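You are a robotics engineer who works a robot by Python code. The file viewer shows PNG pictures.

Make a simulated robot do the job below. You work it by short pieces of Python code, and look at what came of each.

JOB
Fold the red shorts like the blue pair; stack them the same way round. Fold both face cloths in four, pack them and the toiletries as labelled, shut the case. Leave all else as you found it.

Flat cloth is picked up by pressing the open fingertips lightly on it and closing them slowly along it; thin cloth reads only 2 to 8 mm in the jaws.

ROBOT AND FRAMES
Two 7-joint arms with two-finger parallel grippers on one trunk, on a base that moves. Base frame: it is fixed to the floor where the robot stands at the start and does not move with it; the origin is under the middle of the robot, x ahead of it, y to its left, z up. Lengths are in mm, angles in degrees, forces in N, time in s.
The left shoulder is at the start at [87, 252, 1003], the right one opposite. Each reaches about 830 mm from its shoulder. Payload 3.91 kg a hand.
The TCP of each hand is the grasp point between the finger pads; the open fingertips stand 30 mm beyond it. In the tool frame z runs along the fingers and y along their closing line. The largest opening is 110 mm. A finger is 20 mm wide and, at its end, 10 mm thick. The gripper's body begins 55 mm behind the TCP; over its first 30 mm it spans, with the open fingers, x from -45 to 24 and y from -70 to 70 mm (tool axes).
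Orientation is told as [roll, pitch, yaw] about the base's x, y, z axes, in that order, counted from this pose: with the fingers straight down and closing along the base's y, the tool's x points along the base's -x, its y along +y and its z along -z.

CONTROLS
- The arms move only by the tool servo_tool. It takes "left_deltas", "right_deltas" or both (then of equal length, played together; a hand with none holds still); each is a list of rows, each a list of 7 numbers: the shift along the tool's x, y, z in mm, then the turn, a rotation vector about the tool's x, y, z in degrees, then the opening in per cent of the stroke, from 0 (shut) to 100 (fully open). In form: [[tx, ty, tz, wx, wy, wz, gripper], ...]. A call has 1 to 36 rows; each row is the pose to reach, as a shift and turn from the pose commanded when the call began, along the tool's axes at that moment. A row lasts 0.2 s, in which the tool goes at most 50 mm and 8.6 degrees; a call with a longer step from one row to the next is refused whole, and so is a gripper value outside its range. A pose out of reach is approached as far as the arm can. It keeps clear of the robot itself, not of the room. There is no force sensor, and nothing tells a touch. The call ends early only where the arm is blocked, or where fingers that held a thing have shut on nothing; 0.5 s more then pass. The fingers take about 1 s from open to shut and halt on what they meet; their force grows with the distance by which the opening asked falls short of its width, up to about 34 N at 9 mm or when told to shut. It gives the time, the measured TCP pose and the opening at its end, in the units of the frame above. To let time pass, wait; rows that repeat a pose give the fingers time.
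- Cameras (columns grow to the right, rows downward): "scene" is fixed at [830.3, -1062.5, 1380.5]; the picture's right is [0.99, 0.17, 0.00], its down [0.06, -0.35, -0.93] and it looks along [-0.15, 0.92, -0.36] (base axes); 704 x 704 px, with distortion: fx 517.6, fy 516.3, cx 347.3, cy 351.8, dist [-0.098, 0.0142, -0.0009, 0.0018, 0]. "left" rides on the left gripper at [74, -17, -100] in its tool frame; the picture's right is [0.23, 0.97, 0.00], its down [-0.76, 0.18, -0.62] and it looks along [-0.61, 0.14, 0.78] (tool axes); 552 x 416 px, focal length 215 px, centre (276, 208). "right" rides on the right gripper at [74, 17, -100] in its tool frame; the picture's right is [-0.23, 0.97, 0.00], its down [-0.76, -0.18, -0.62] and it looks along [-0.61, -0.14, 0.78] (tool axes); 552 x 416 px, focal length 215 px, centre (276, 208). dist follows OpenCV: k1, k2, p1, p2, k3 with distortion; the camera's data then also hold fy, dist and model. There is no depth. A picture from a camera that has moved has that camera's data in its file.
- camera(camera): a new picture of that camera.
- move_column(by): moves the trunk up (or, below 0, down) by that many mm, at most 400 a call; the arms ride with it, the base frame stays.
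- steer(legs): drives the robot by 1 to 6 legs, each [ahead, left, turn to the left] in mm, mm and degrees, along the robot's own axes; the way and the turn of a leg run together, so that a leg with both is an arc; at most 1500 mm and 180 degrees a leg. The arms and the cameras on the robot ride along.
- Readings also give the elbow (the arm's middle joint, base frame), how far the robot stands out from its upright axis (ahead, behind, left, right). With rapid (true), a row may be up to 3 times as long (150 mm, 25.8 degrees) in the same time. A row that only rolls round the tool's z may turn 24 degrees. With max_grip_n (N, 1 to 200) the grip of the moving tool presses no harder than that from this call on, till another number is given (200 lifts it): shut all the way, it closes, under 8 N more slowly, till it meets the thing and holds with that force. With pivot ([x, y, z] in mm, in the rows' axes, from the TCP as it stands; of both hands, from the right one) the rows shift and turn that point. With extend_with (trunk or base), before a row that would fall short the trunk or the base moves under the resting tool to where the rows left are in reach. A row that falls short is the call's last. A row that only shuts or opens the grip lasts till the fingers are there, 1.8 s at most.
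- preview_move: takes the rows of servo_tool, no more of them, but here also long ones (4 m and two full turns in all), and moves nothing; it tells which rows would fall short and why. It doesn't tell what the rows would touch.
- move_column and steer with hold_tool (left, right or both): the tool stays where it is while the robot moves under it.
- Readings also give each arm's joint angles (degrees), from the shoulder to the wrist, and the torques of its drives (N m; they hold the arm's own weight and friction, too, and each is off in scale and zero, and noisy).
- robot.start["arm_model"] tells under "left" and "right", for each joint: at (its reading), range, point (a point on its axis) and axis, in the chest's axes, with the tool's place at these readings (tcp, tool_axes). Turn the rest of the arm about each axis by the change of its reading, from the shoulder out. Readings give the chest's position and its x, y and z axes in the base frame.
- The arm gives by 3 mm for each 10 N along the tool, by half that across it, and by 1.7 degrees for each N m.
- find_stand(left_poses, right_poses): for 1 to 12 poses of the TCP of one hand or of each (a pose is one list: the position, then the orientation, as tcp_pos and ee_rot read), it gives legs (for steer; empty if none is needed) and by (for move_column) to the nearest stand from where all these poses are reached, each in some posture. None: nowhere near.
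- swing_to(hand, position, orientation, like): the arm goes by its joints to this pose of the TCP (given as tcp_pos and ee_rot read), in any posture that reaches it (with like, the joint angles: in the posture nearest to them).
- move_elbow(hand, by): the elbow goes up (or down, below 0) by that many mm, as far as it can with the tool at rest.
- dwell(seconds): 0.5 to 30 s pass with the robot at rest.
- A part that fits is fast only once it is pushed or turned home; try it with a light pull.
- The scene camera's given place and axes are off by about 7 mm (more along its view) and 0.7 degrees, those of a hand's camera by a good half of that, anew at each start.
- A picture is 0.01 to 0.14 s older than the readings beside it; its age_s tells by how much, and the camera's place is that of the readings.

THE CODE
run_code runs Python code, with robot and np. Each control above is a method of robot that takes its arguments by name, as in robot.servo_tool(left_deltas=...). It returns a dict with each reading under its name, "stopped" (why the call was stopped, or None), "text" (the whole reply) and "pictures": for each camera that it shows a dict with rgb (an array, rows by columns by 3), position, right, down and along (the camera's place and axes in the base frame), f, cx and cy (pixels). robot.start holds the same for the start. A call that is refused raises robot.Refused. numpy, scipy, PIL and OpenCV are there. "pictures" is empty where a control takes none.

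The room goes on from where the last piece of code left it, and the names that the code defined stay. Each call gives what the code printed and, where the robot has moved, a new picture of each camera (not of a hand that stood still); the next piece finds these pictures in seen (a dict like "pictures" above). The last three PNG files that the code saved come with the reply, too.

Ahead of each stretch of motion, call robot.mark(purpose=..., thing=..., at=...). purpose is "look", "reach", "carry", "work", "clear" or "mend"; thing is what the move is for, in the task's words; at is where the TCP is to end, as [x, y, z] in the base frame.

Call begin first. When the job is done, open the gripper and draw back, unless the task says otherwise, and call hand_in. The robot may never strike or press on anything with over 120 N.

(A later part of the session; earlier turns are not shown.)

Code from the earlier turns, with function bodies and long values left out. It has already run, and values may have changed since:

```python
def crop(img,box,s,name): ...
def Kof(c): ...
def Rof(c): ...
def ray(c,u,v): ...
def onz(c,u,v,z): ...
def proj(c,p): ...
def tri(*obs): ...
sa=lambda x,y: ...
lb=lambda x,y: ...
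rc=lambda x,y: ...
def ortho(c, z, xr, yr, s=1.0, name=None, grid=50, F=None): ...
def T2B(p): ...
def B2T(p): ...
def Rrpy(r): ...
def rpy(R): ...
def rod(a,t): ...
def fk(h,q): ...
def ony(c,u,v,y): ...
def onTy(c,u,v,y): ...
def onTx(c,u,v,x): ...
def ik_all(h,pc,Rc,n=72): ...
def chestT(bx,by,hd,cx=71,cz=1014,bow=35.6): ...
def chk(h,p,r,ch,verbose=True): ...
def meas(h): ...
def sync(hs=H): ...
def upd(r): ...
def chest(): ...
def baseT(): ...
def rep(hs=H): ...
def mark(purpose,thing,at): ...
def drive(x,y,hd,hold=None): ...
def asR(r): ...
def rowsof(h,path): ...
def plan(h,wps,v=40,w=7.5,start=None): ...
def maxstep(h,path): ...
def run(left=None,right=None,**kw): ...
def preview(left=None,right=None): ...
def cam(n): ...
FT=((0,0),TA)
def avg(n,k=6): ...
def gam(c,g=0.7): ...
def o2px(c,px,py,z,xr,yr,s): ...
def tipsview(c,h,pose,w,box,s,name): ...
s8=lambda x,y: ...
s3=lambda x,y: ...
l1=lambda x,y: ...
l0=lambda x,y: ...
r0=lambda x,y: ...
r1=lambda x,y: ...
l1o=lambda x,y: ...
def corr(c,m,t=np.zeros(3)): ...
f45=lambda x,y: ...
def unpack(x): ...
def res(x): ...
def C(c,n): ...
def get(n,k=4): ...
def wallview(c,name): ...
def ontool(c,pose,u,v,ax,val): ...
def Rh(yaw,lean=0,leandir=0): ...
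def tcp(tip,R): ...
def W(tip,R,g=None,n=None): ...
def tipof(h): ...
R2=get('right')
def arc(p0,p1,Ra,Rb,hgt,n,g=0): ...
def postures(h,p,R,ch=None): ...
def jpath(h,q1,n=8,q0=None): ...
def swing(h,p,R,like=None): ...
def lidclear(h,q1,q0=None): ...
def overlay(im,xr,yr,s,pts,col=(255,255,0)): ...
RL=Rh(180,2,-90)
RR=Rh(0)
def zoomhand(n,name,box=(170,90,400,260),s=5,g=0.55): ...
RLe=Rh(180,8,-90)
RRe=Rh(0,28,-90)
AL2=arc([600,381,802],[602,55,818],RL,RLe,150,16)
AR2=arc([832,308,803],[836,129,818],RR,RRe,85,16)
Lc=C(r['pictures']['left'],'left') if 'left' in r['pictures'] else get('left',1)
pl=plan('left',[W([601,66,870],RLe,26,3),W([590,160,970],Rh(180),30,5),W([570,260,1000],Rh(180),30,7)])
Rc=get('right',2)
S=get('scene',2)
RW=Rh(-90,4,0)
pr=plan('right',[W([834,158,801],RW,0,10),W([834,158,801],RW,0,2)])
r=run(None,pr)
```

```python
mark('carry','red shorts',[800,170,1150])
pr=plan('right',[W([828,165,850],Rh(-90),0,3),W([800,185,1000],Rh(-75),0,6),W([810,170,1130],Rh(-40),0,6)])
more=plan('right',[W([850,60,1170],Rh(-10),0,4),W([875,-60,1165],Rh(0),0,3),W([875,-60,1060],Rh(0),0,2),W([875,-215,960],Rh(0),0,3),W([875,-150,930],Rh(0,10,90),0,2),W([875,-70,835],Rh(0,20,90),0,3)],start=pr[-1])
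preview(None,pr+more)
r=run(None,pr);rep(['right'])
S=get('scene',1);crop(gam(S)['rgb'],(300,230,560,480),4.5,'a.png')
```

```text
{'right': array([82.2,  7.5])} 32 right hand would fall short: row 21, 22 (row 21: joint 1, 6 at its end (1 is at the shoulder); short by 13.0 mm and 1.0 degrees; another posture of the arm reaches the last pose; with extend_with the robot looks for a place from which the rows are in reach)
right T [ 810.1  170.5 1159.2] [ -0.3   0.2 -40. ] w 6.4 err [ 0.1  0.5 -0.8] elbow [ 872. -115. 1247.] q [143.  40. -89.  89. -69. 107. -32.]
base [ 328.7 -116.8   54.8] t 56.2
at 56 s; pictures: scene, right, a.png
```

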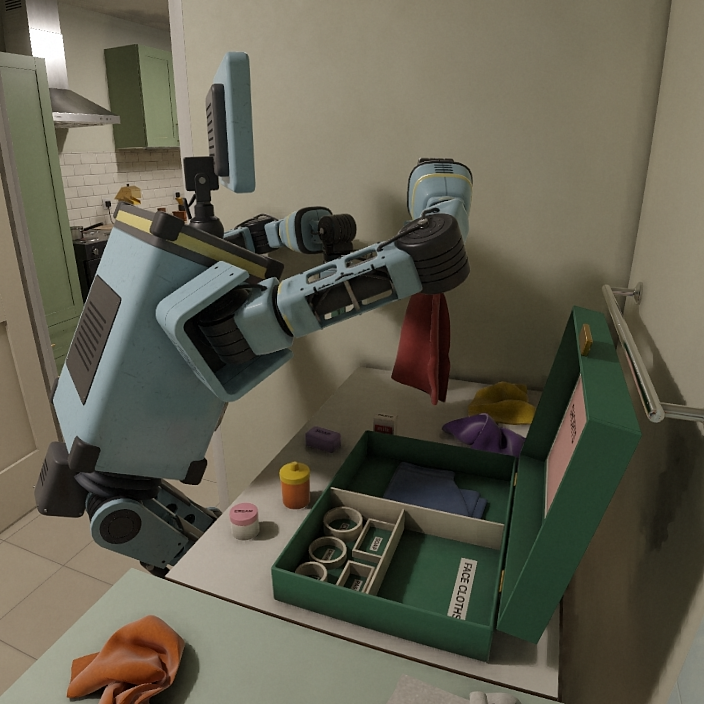

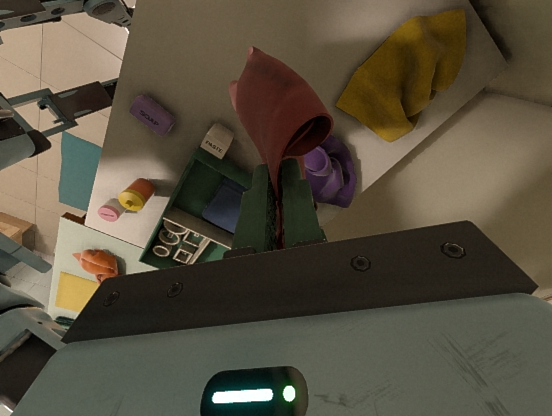

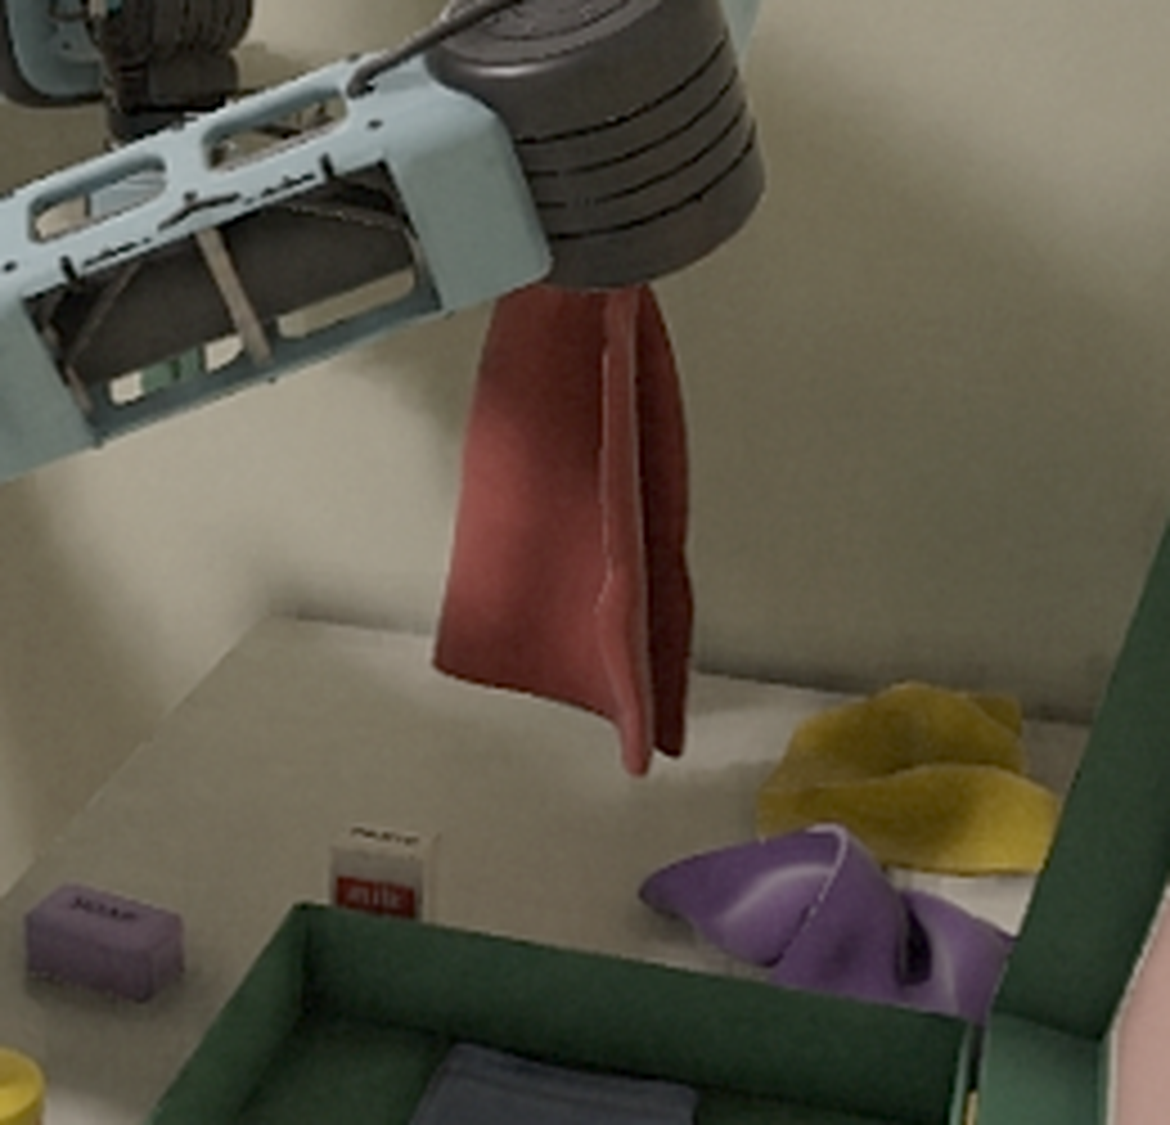

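```python
print(onTy(S,441,401,110),onTy(S,396,377,190))
pr=plan('right',[W([845,70,1150],Rh(-15,4,200),0,4),W([873,-60,1135],Rh(0,5,-90),0,5),W([873,-65,1085],Rh(0,5,-90),0,3)])
more=plan('right',[W([873,-130,1020],Rh(0,10,-90),0,3),W([875,-215,960],Rh(0),0,3),W([875,-150,930],Rh(0,10,90),0,2),W([875,-70,835],Rh(0,20,90),0,3)],start=pr[-1])
preview(None,pr+more)
```

```text
[862.8 110.  884.3] [740.4 190.  889.4]
{'right': array([47. ,  6.3])} 23 every row is in reach
at 59 s; pictures: scene
```

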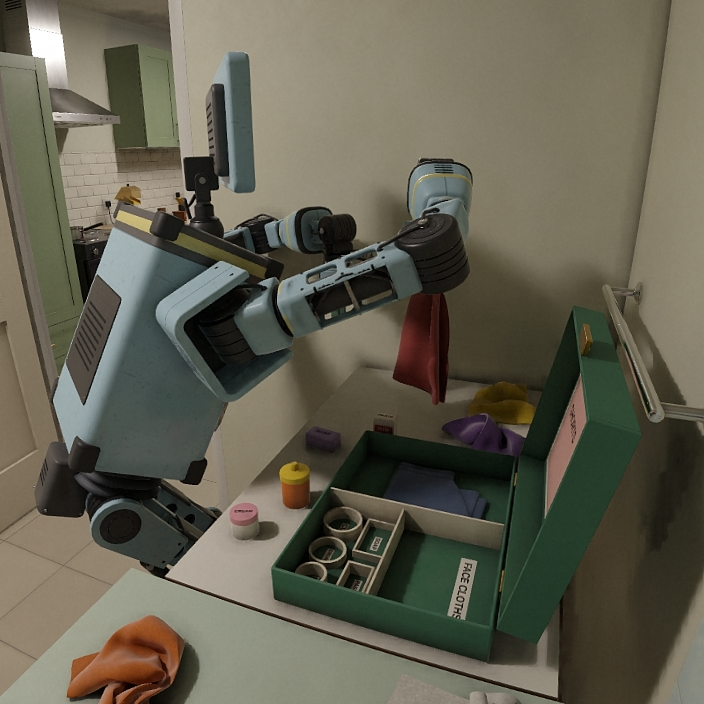

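```python
mark('carry','red shorts',[873,-65,1115])
r=run(None,pr);rep(['right'])
S=get('scene',1);crop(gam(S,.6)['rgb'],(330,330,560,540),5,'a.png')
Rc=get('right',1);crop(gam(Rc,.6)['rgb'],(130,0,430,260),4,'b.png')
```

```text
right T [ 872.9  -67.1 1113.9] [4.8 0.3 0. ] w 6.4 err [-0.1  0.5 -1. ] elbow [ 872. -356. 1161.] q [152.  85. -92. 121. -70. 111. -85.]
base [ 328.7 -116.8   54.8] t 62.0
at 63 s; pictures: scene, right, a.png, b.png
```

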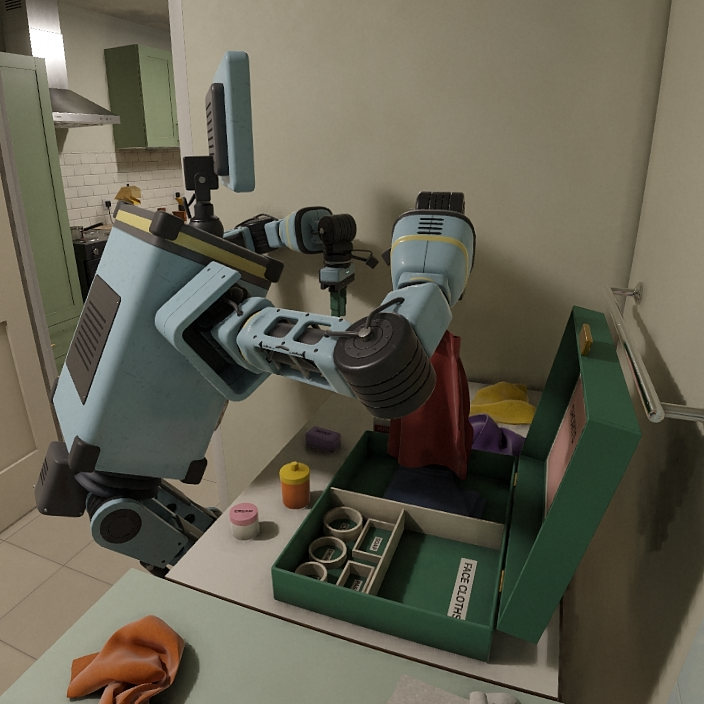

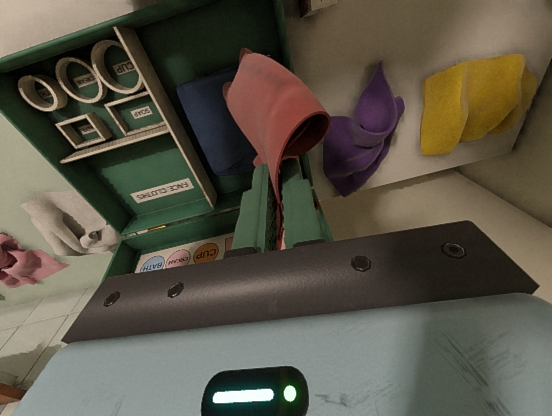

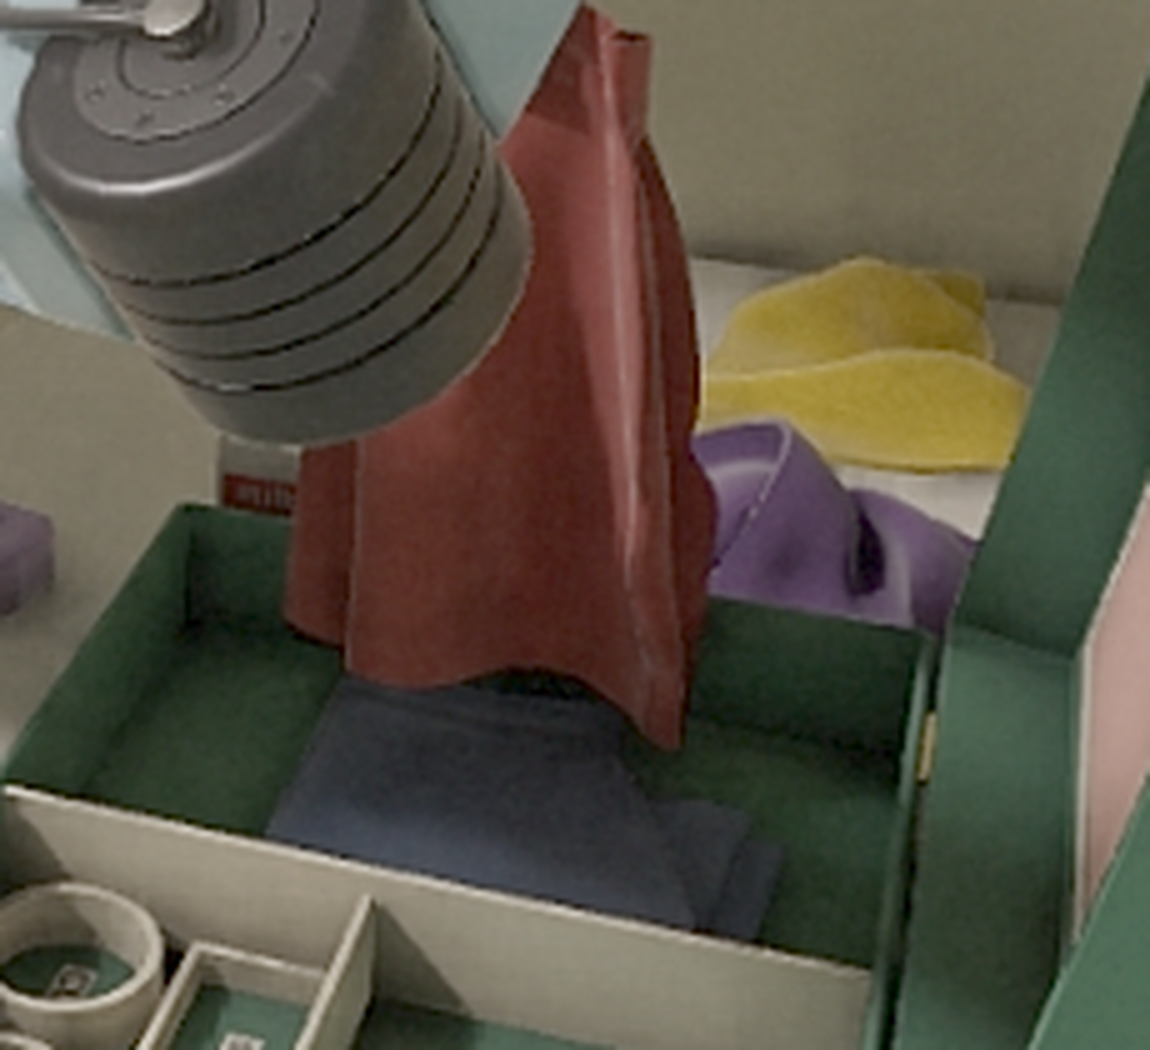

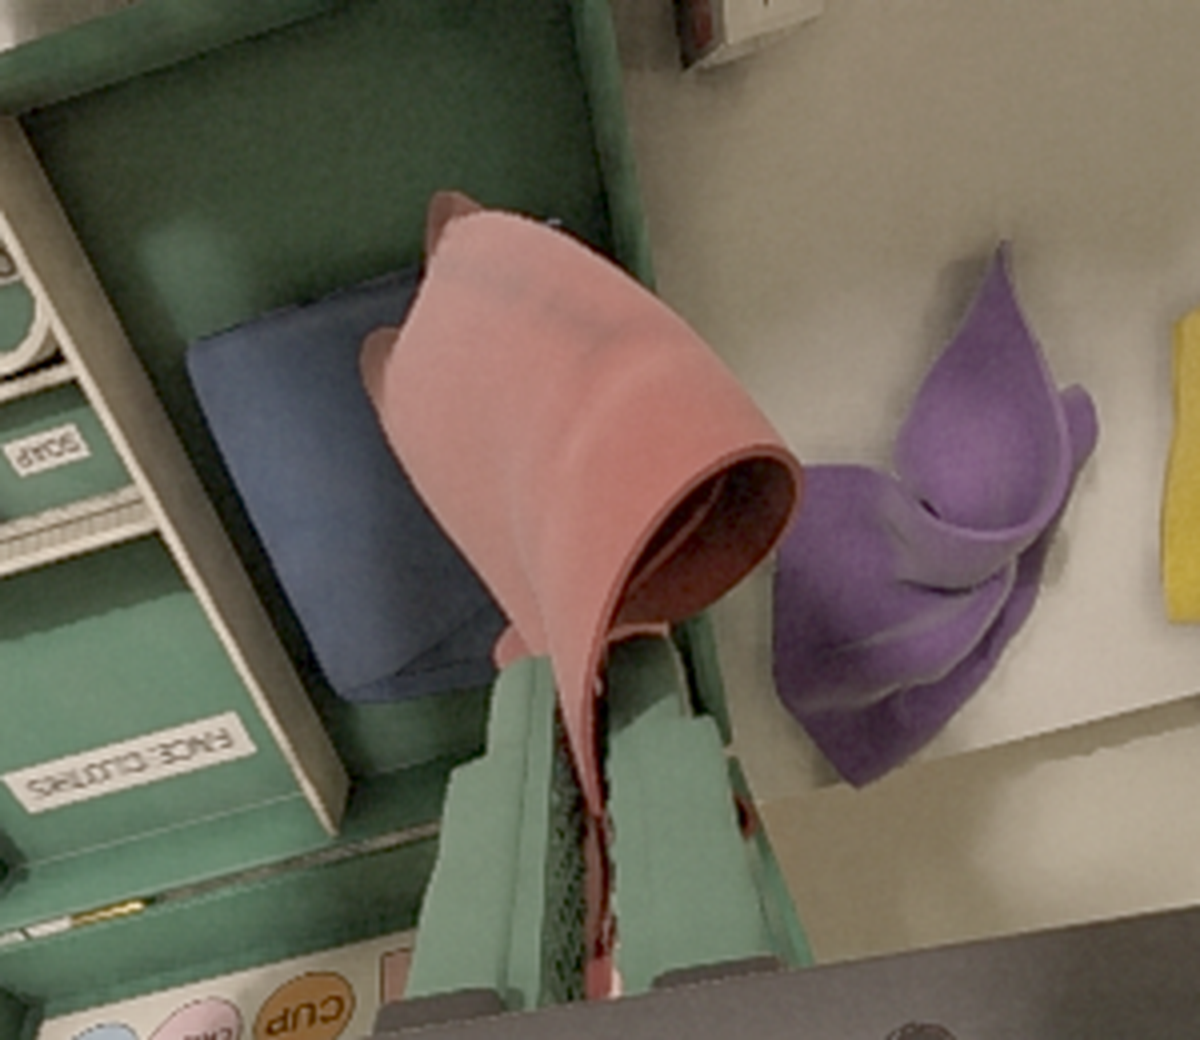

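```python
def triT(*o):
    p,e=tri(*o);return B2T(p).round(),e
print(triT((S,399.3,462.5),(Rc,221,85)),triT((S,387,453),(Rc,240,49)),triT((S,465,479),(Rc,255,165)))
```

```text
(array([ 833., -119.,  864.]), [0.8, 0.8]) (array([800., -80., 854.]), [1.9, 1.9]) (array([ 958., -113.,  856.]), [8.5, 8.5])
at 63 s; pictures: none, as the robot has not moved
```

```python
mark('work','red shorts',[882,-200,965])
pr=plan('right',[W([880,-70,1042],Rh(0,8,-90),0,3),W([882,-140,995],Rh(0,14,-90),0,4),W([882,-200,940],Rh(0,8,-90),0,4)])
preview(None,pr)
r=run(None,pr);rep(['right'])
S=get('scene',1);crop(gam(S,.6)['rgb'],(330,330,560,540),5,'a.png')
Rc=get('right',1);crop(gam(Rc,.6)['rgb'],(130,0,480,260),3.5,'b.png')
```

```text
{'right': array([25.7,  1.5])} 11 every row is in reach
right T [ 881.8 -204.2  969.1] [ 8.1  0.2 -0.1] w 6.4 err [-0.2 -0.  -0.6] elbow [ 742. -491. 1072.] q [ 139.  121.  -96.  133.  -86.   99. -112.]
base [ 328.7 -116.8   54.8] t 65.9
at 66 s; pictures: scene, right, a.png, b.png
```

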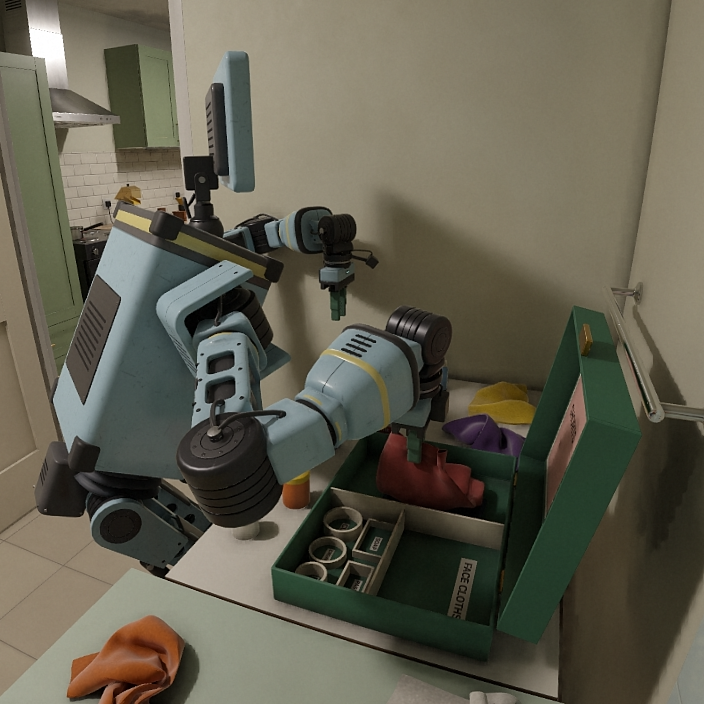

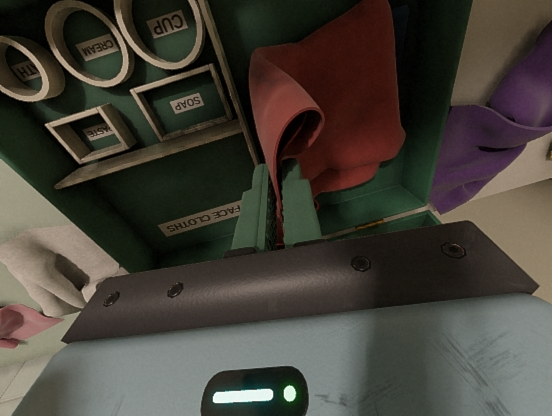

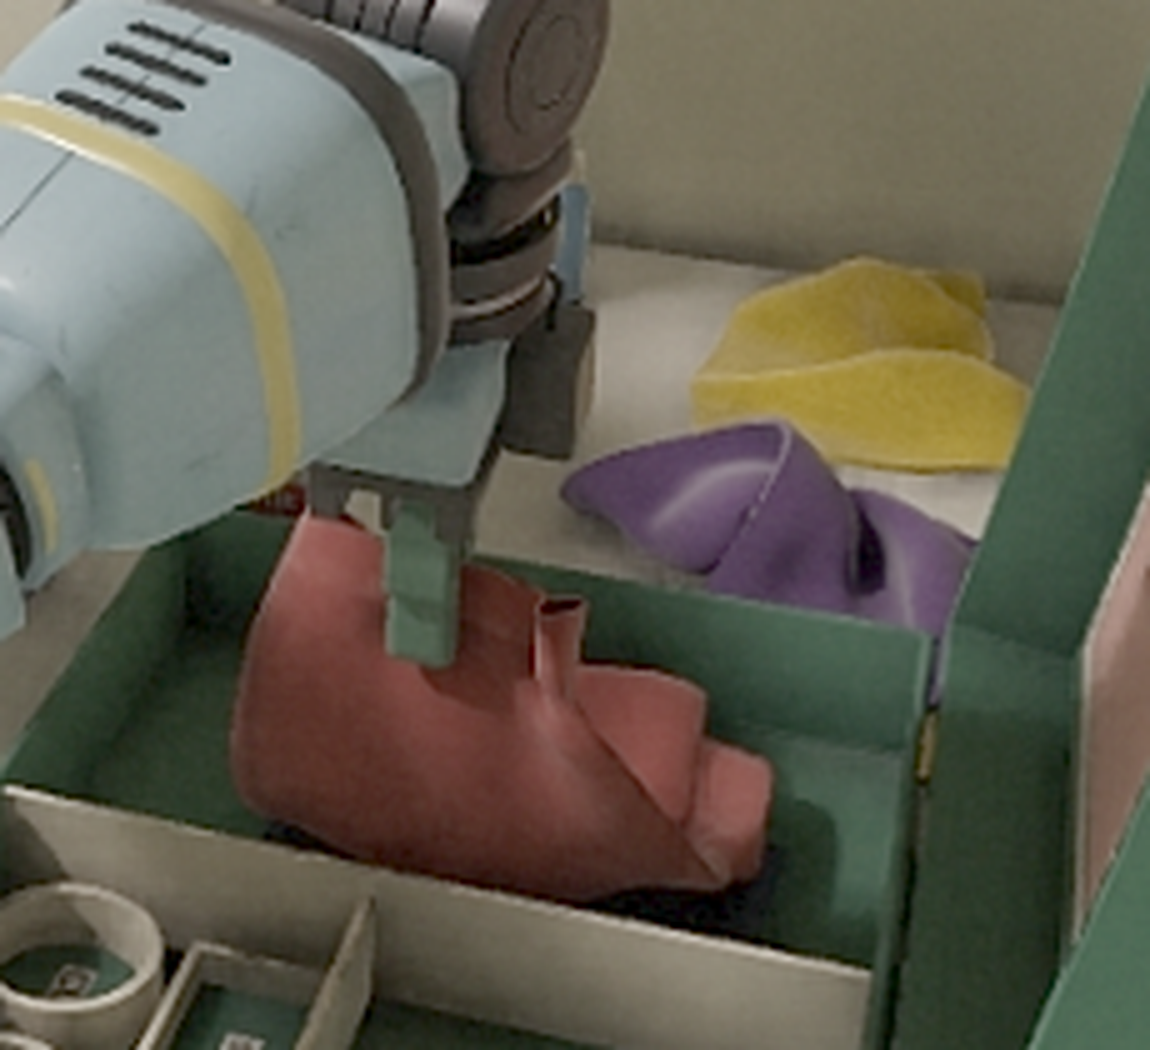

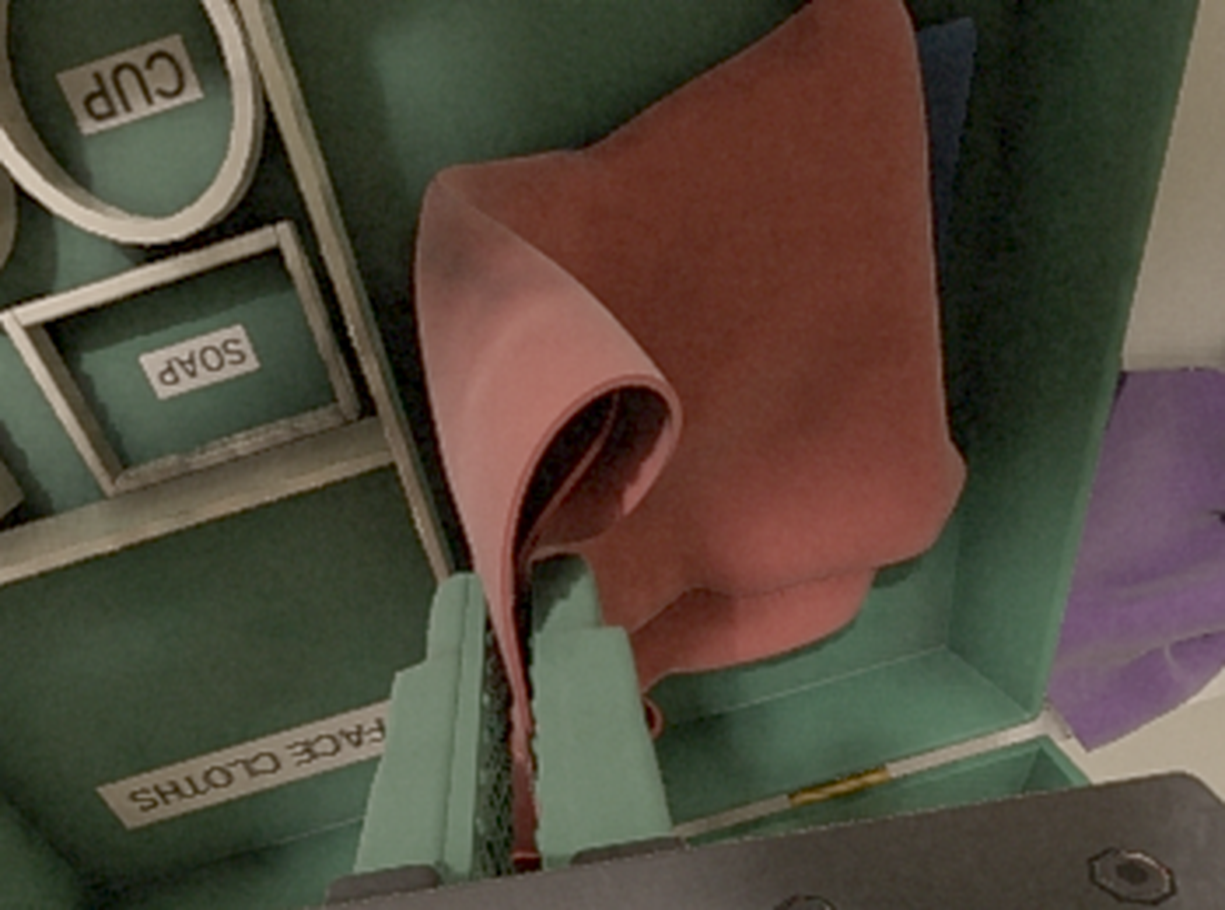

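```python
ortho(gam(Rc,.55),824,(760,1040),(-240,0),4,'a.png',F=FT,grid=20)
ortho(gam(R2,.55),812,(760,1040),(-240,0),4,'b.png',F=FT,grid=20)
print(triT((S,330+705/5,330+690/5),(Rc,130+935/3.5,540/3.5)),triT((S,330+770/5,330+768/5),(Rc,130+860/3.5,610/3.5)),triT((S,330+235/5,330+780/5),(Rc,130+435/3.5,175/3.5)))
```

```text
(array([954., -54., 838.]), [1.3, 1.3]) (array([983., -73., 824.]), [2.8, 2.8]) (array([ 814., -191.,  857.]), [0.9, 0.9])
at 66 s; pictures: a.png, b.png
```

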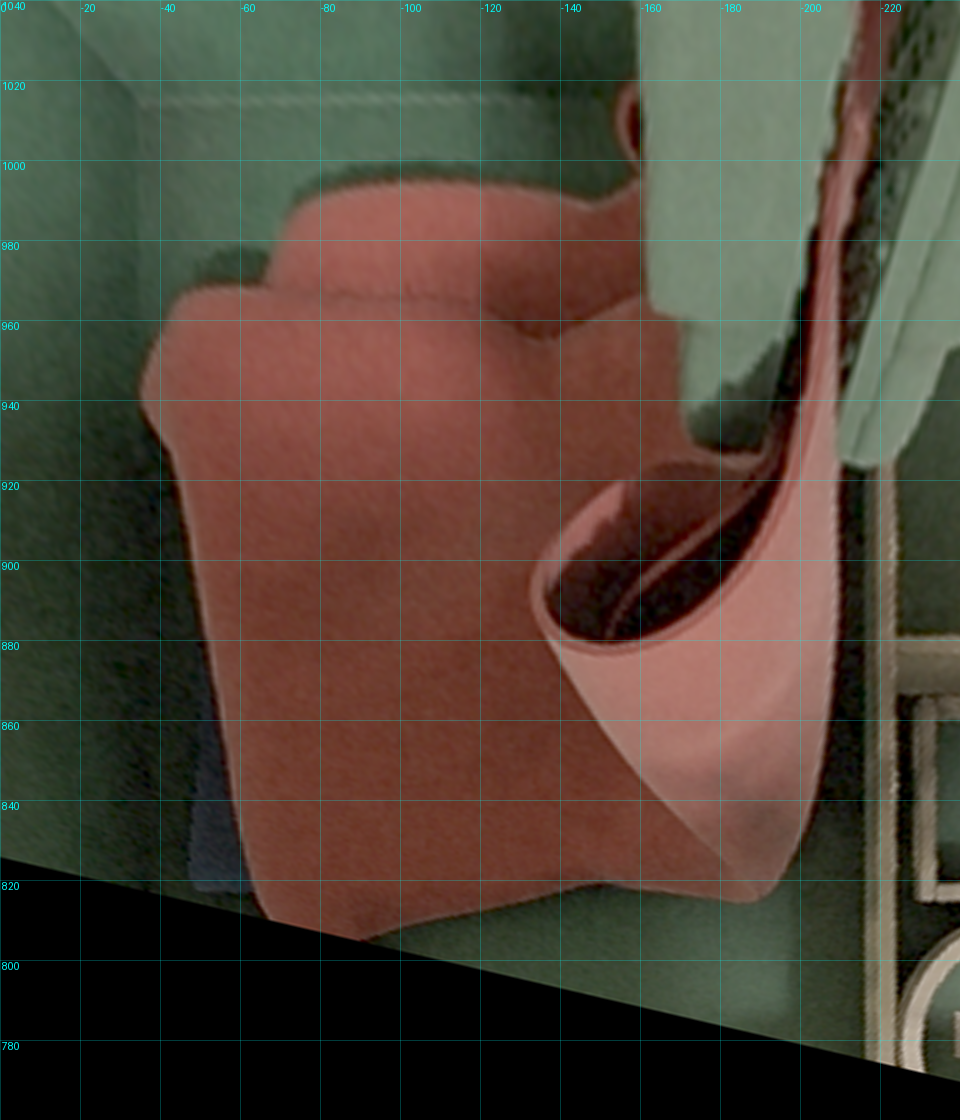

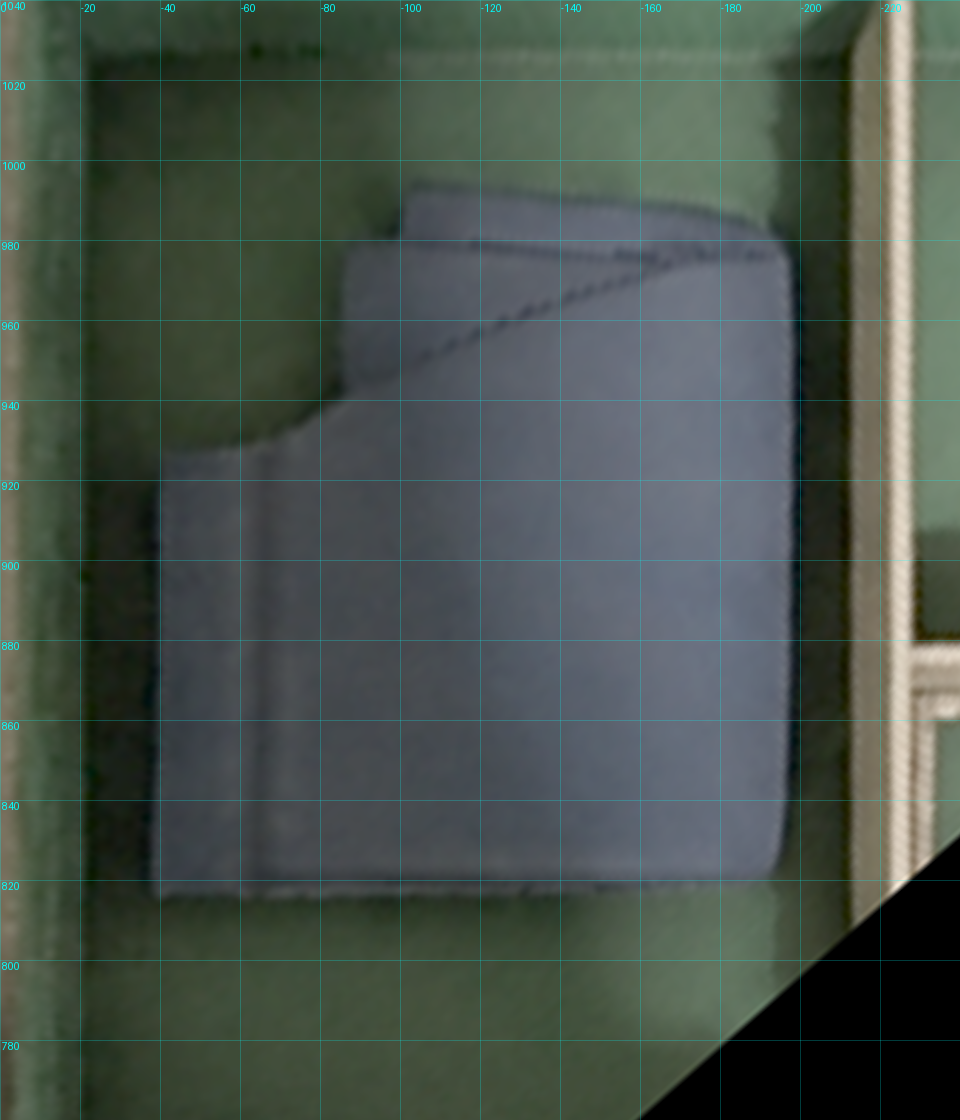

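```python
pr=plan('right',[W([885,-240,958],Rh(0,8,-90),0,4)])
r=run(None,pr);rep(['right'])
Rc=get('right',1);S=get('scene',1)
ortho(gam(Rc,.55),826,(760,1040),(-260,0),4,'a.png',F=FT,grid=20)
crop(gam(S,.6)['rgb'],(330,380,530,540),5,'b.png')
```

```text
right T [ 884.1 -243.8  987.1] [ 8.2  0.4 -0.1] w 6.4 err [-0.9  0.4 -0.6] elbow [ 710. -511. 1090.] q [ 131.  126.  -86.  131.  -82.   99. -119.]
base [ 328.7 -116.8   54.8] t 67.3
at 67 s; pictures: scene, right, a.png, b.png
```

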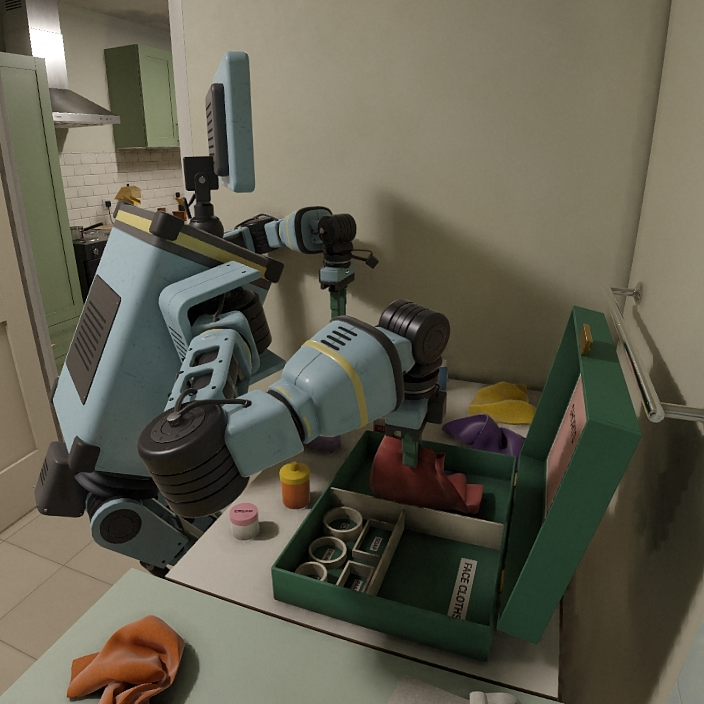

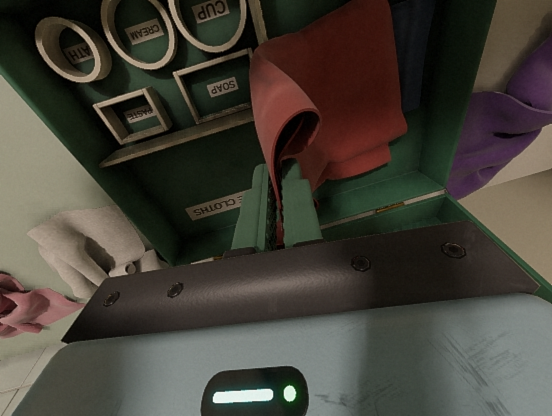

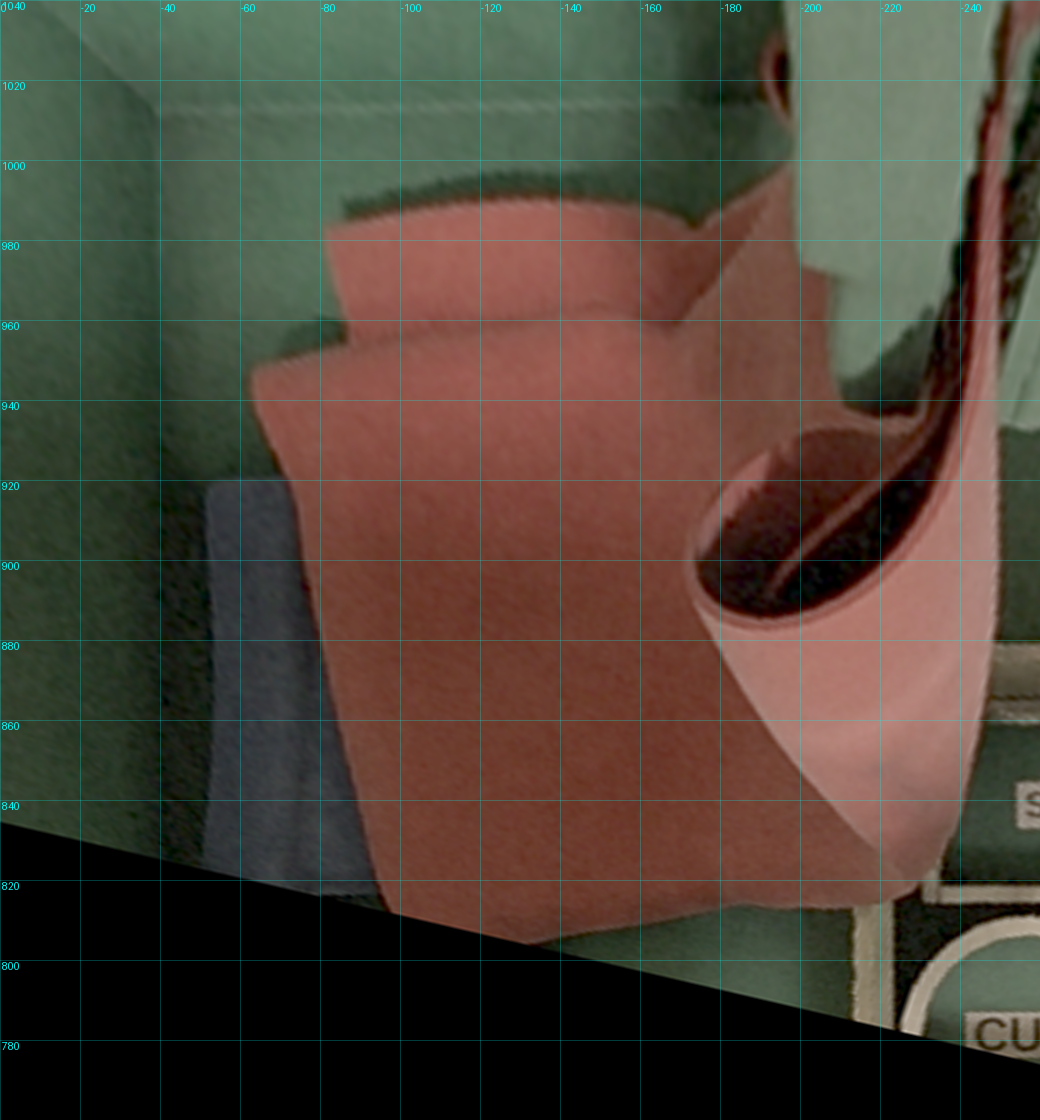

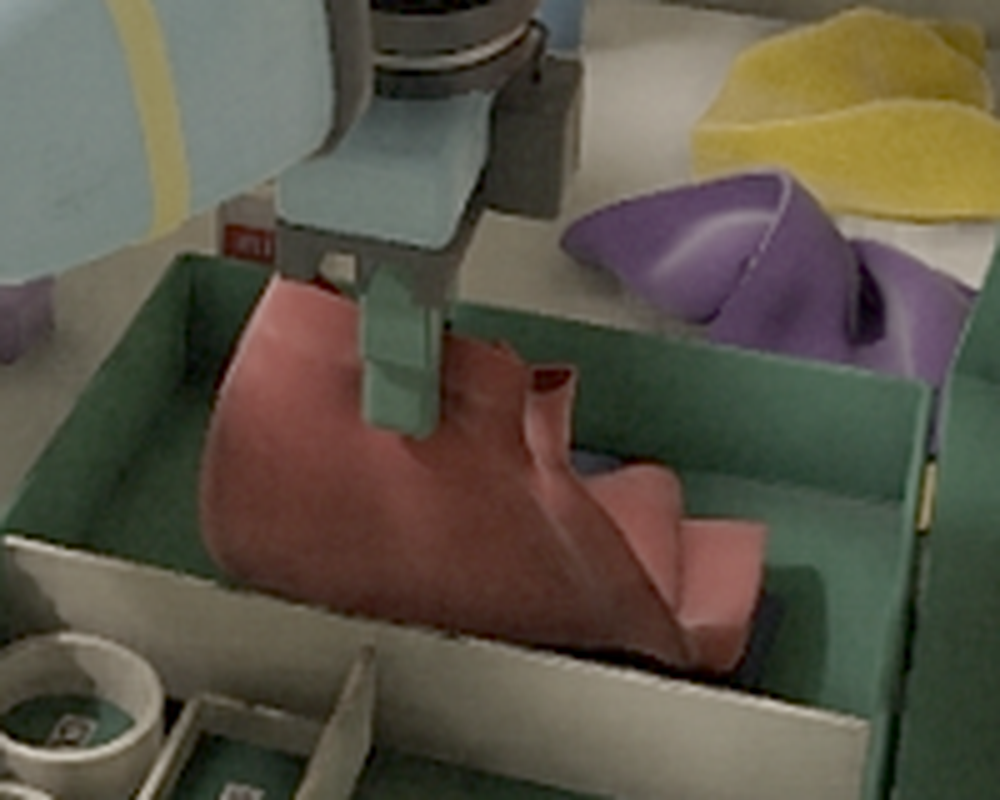

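```python
pr=plan('right',[W([884,-195,948],Rh(0,2,90),0,3),W([882,-140,930],Rh(0,15,90),0,3),W([880,-98,890],Rh(0,27,90),0,3),W([879,-80,846],Rh(0,35,90),0,3)])
preview(None,pr)
```

```text
{'right': array([22.7,  4.3])} 12 every row is in reach
at 67 s; pictures: scene
```

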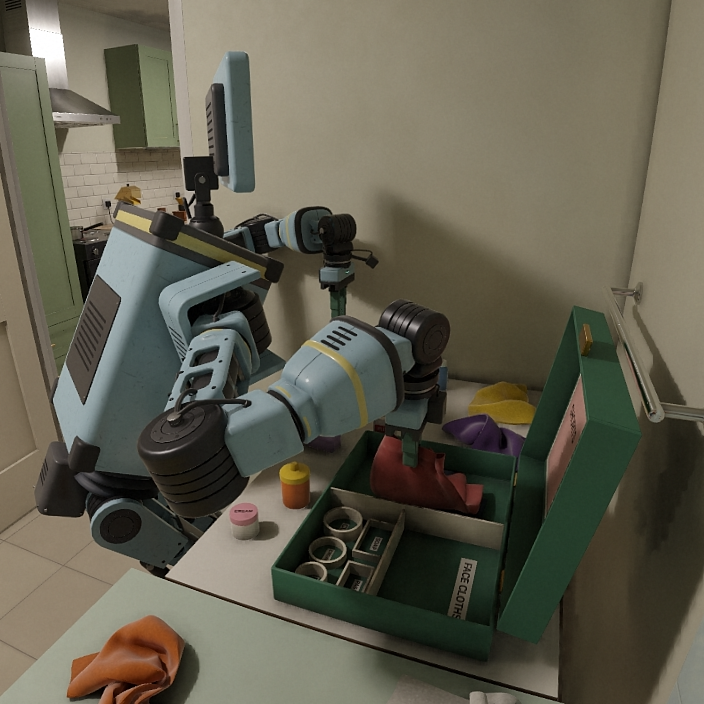

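```python
mark('work','red shorts',[879,-63,870])
r=run(None,pr);rep(['right'])
Rc=get('right',1);S=get('scene',1)
ortho(gam(Rc,.55),835,(760,1040),(-260,0),4,'a.png',F=FT,grid=20)
crop(gam(S,.6)['rgb'],(330,380,530,540),5,'b.png')
```

```text
right T [877.8 -62.7 869.6] [-35.    0.3   0.3] w 6.4 err [-1.2  0.1 -1. ] elbow [ 905. -251. 1104.] q [ 111.   67. -100.  112.  -92.  110.  -79.]
base [ 328.8 -116.8   54.8] t 70.2
at 71 s; pictures: scene, right, a.png, b.png
```

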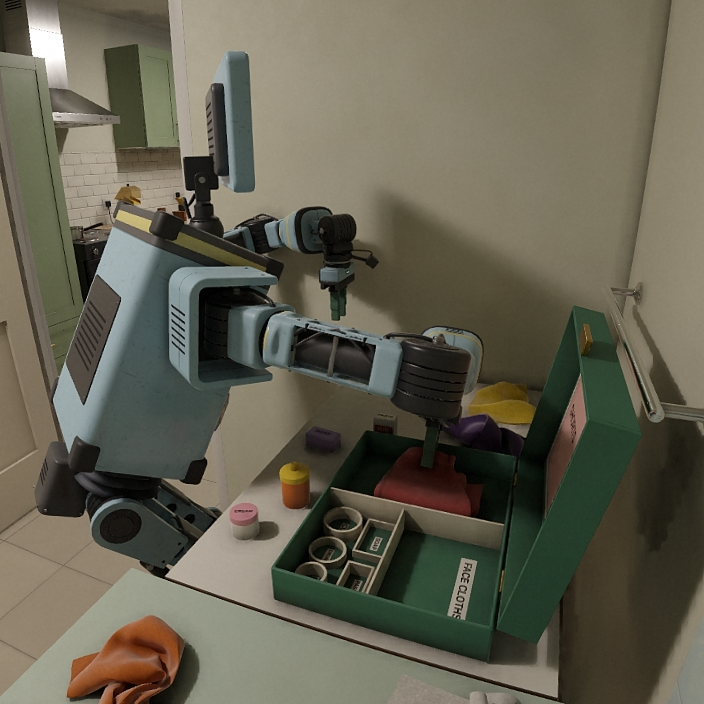

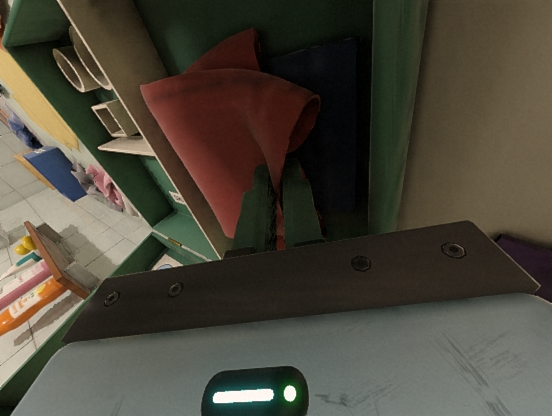

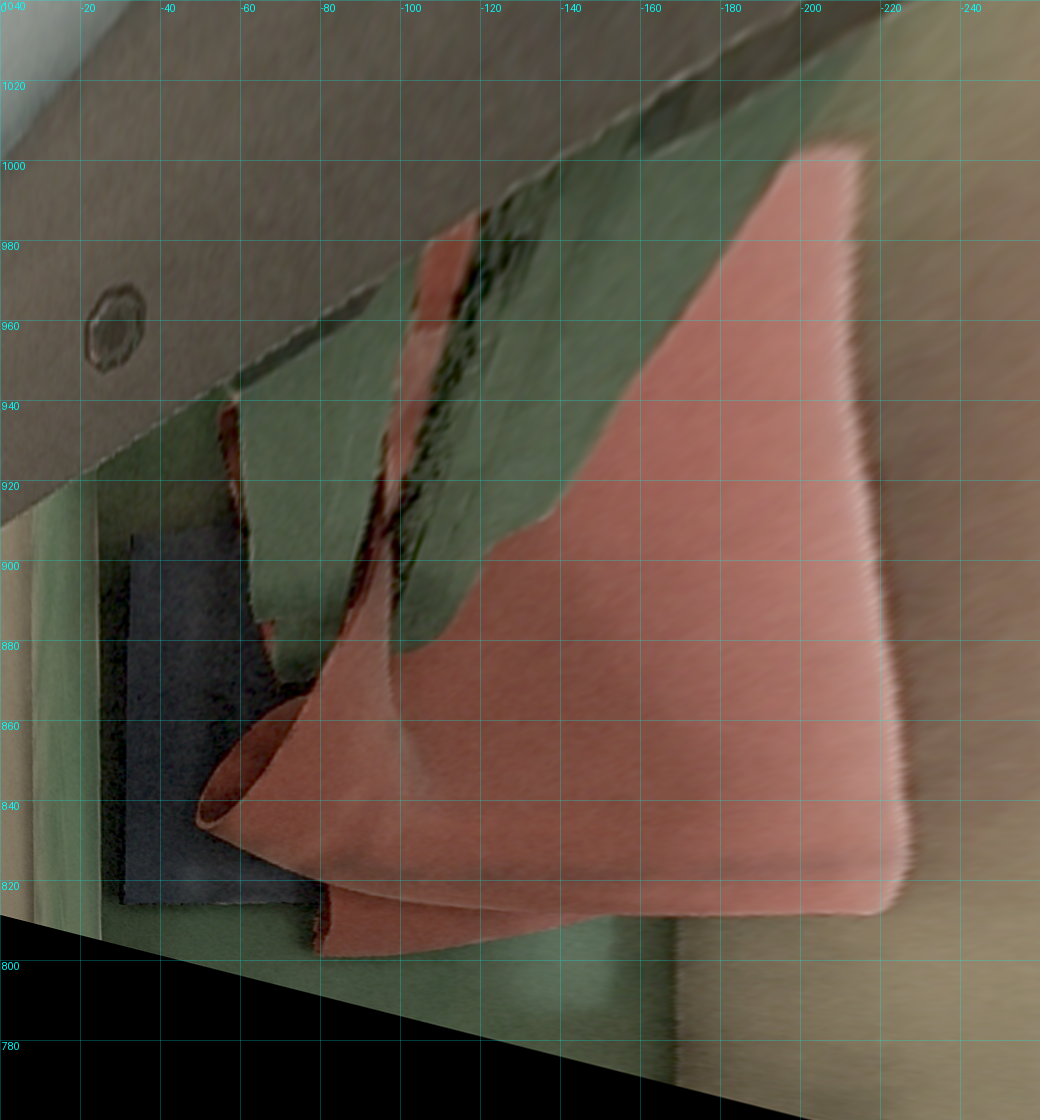

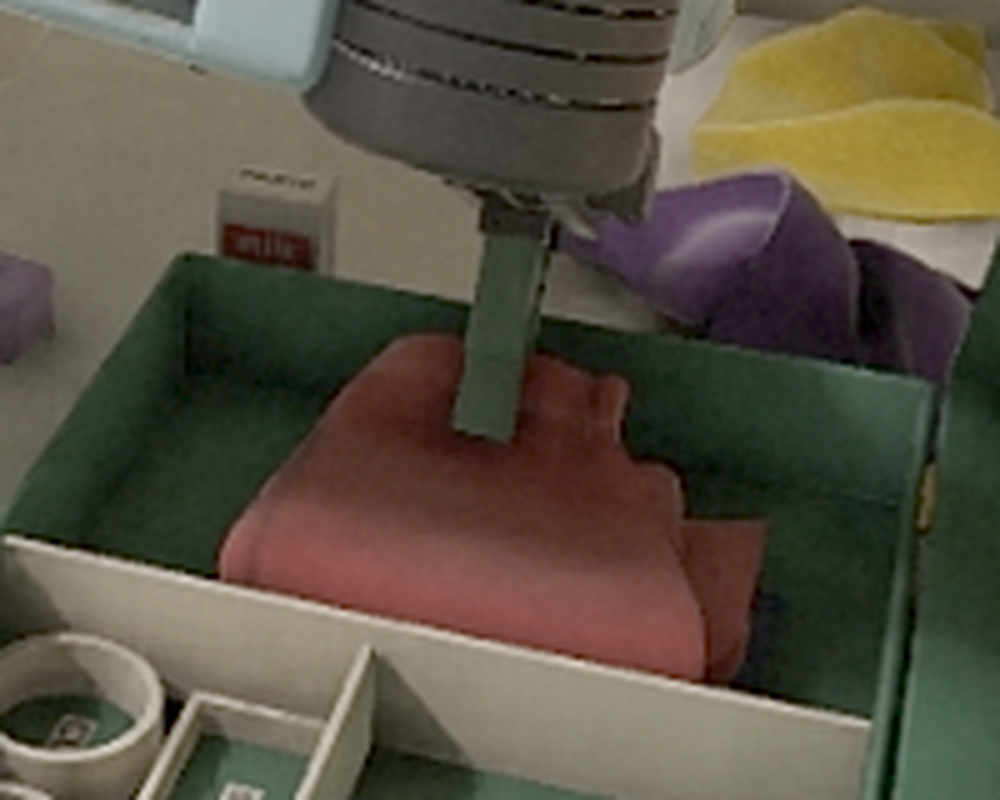

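```python
mark('clear','red shorts',[870,40,1020])
Rr=Rh(0,35,90)
pr=plan('right',[W([879,-80,846],Rr,26,1)])+plan('right',[W([879,-42,900],Rr,26,4),W([880,10,960],Rh(0,15,90),30,3),W([900,70,990],Rh(10),36,3)],start=(tcp([879,-80,846],Rr),Rr,26))
r=run(None,pr);rep(['right'])
Rc=get('right',2);S=get('scene',2)
ortho(gam(Rc,.55),830,(760,1130),(-260,450),2,'a.png',F=FT,grid=50)
crop(gam(S,.6)['rgb'],(330,360,560,540),5,'b.png')
```

```text
right T [ 899.3   71.  1019.4] [-0.1  0.2 10. ] w 34.4 err [-0.7  1.  -0.6] elbow [ 904. -236. 1178.] q [136.  64. -99. 105. -80.  95. -94.]
base [ 328.8 -116.8   54.8] t 73.4
at 73 s; pictures: scene, right, a.png, b.png
```

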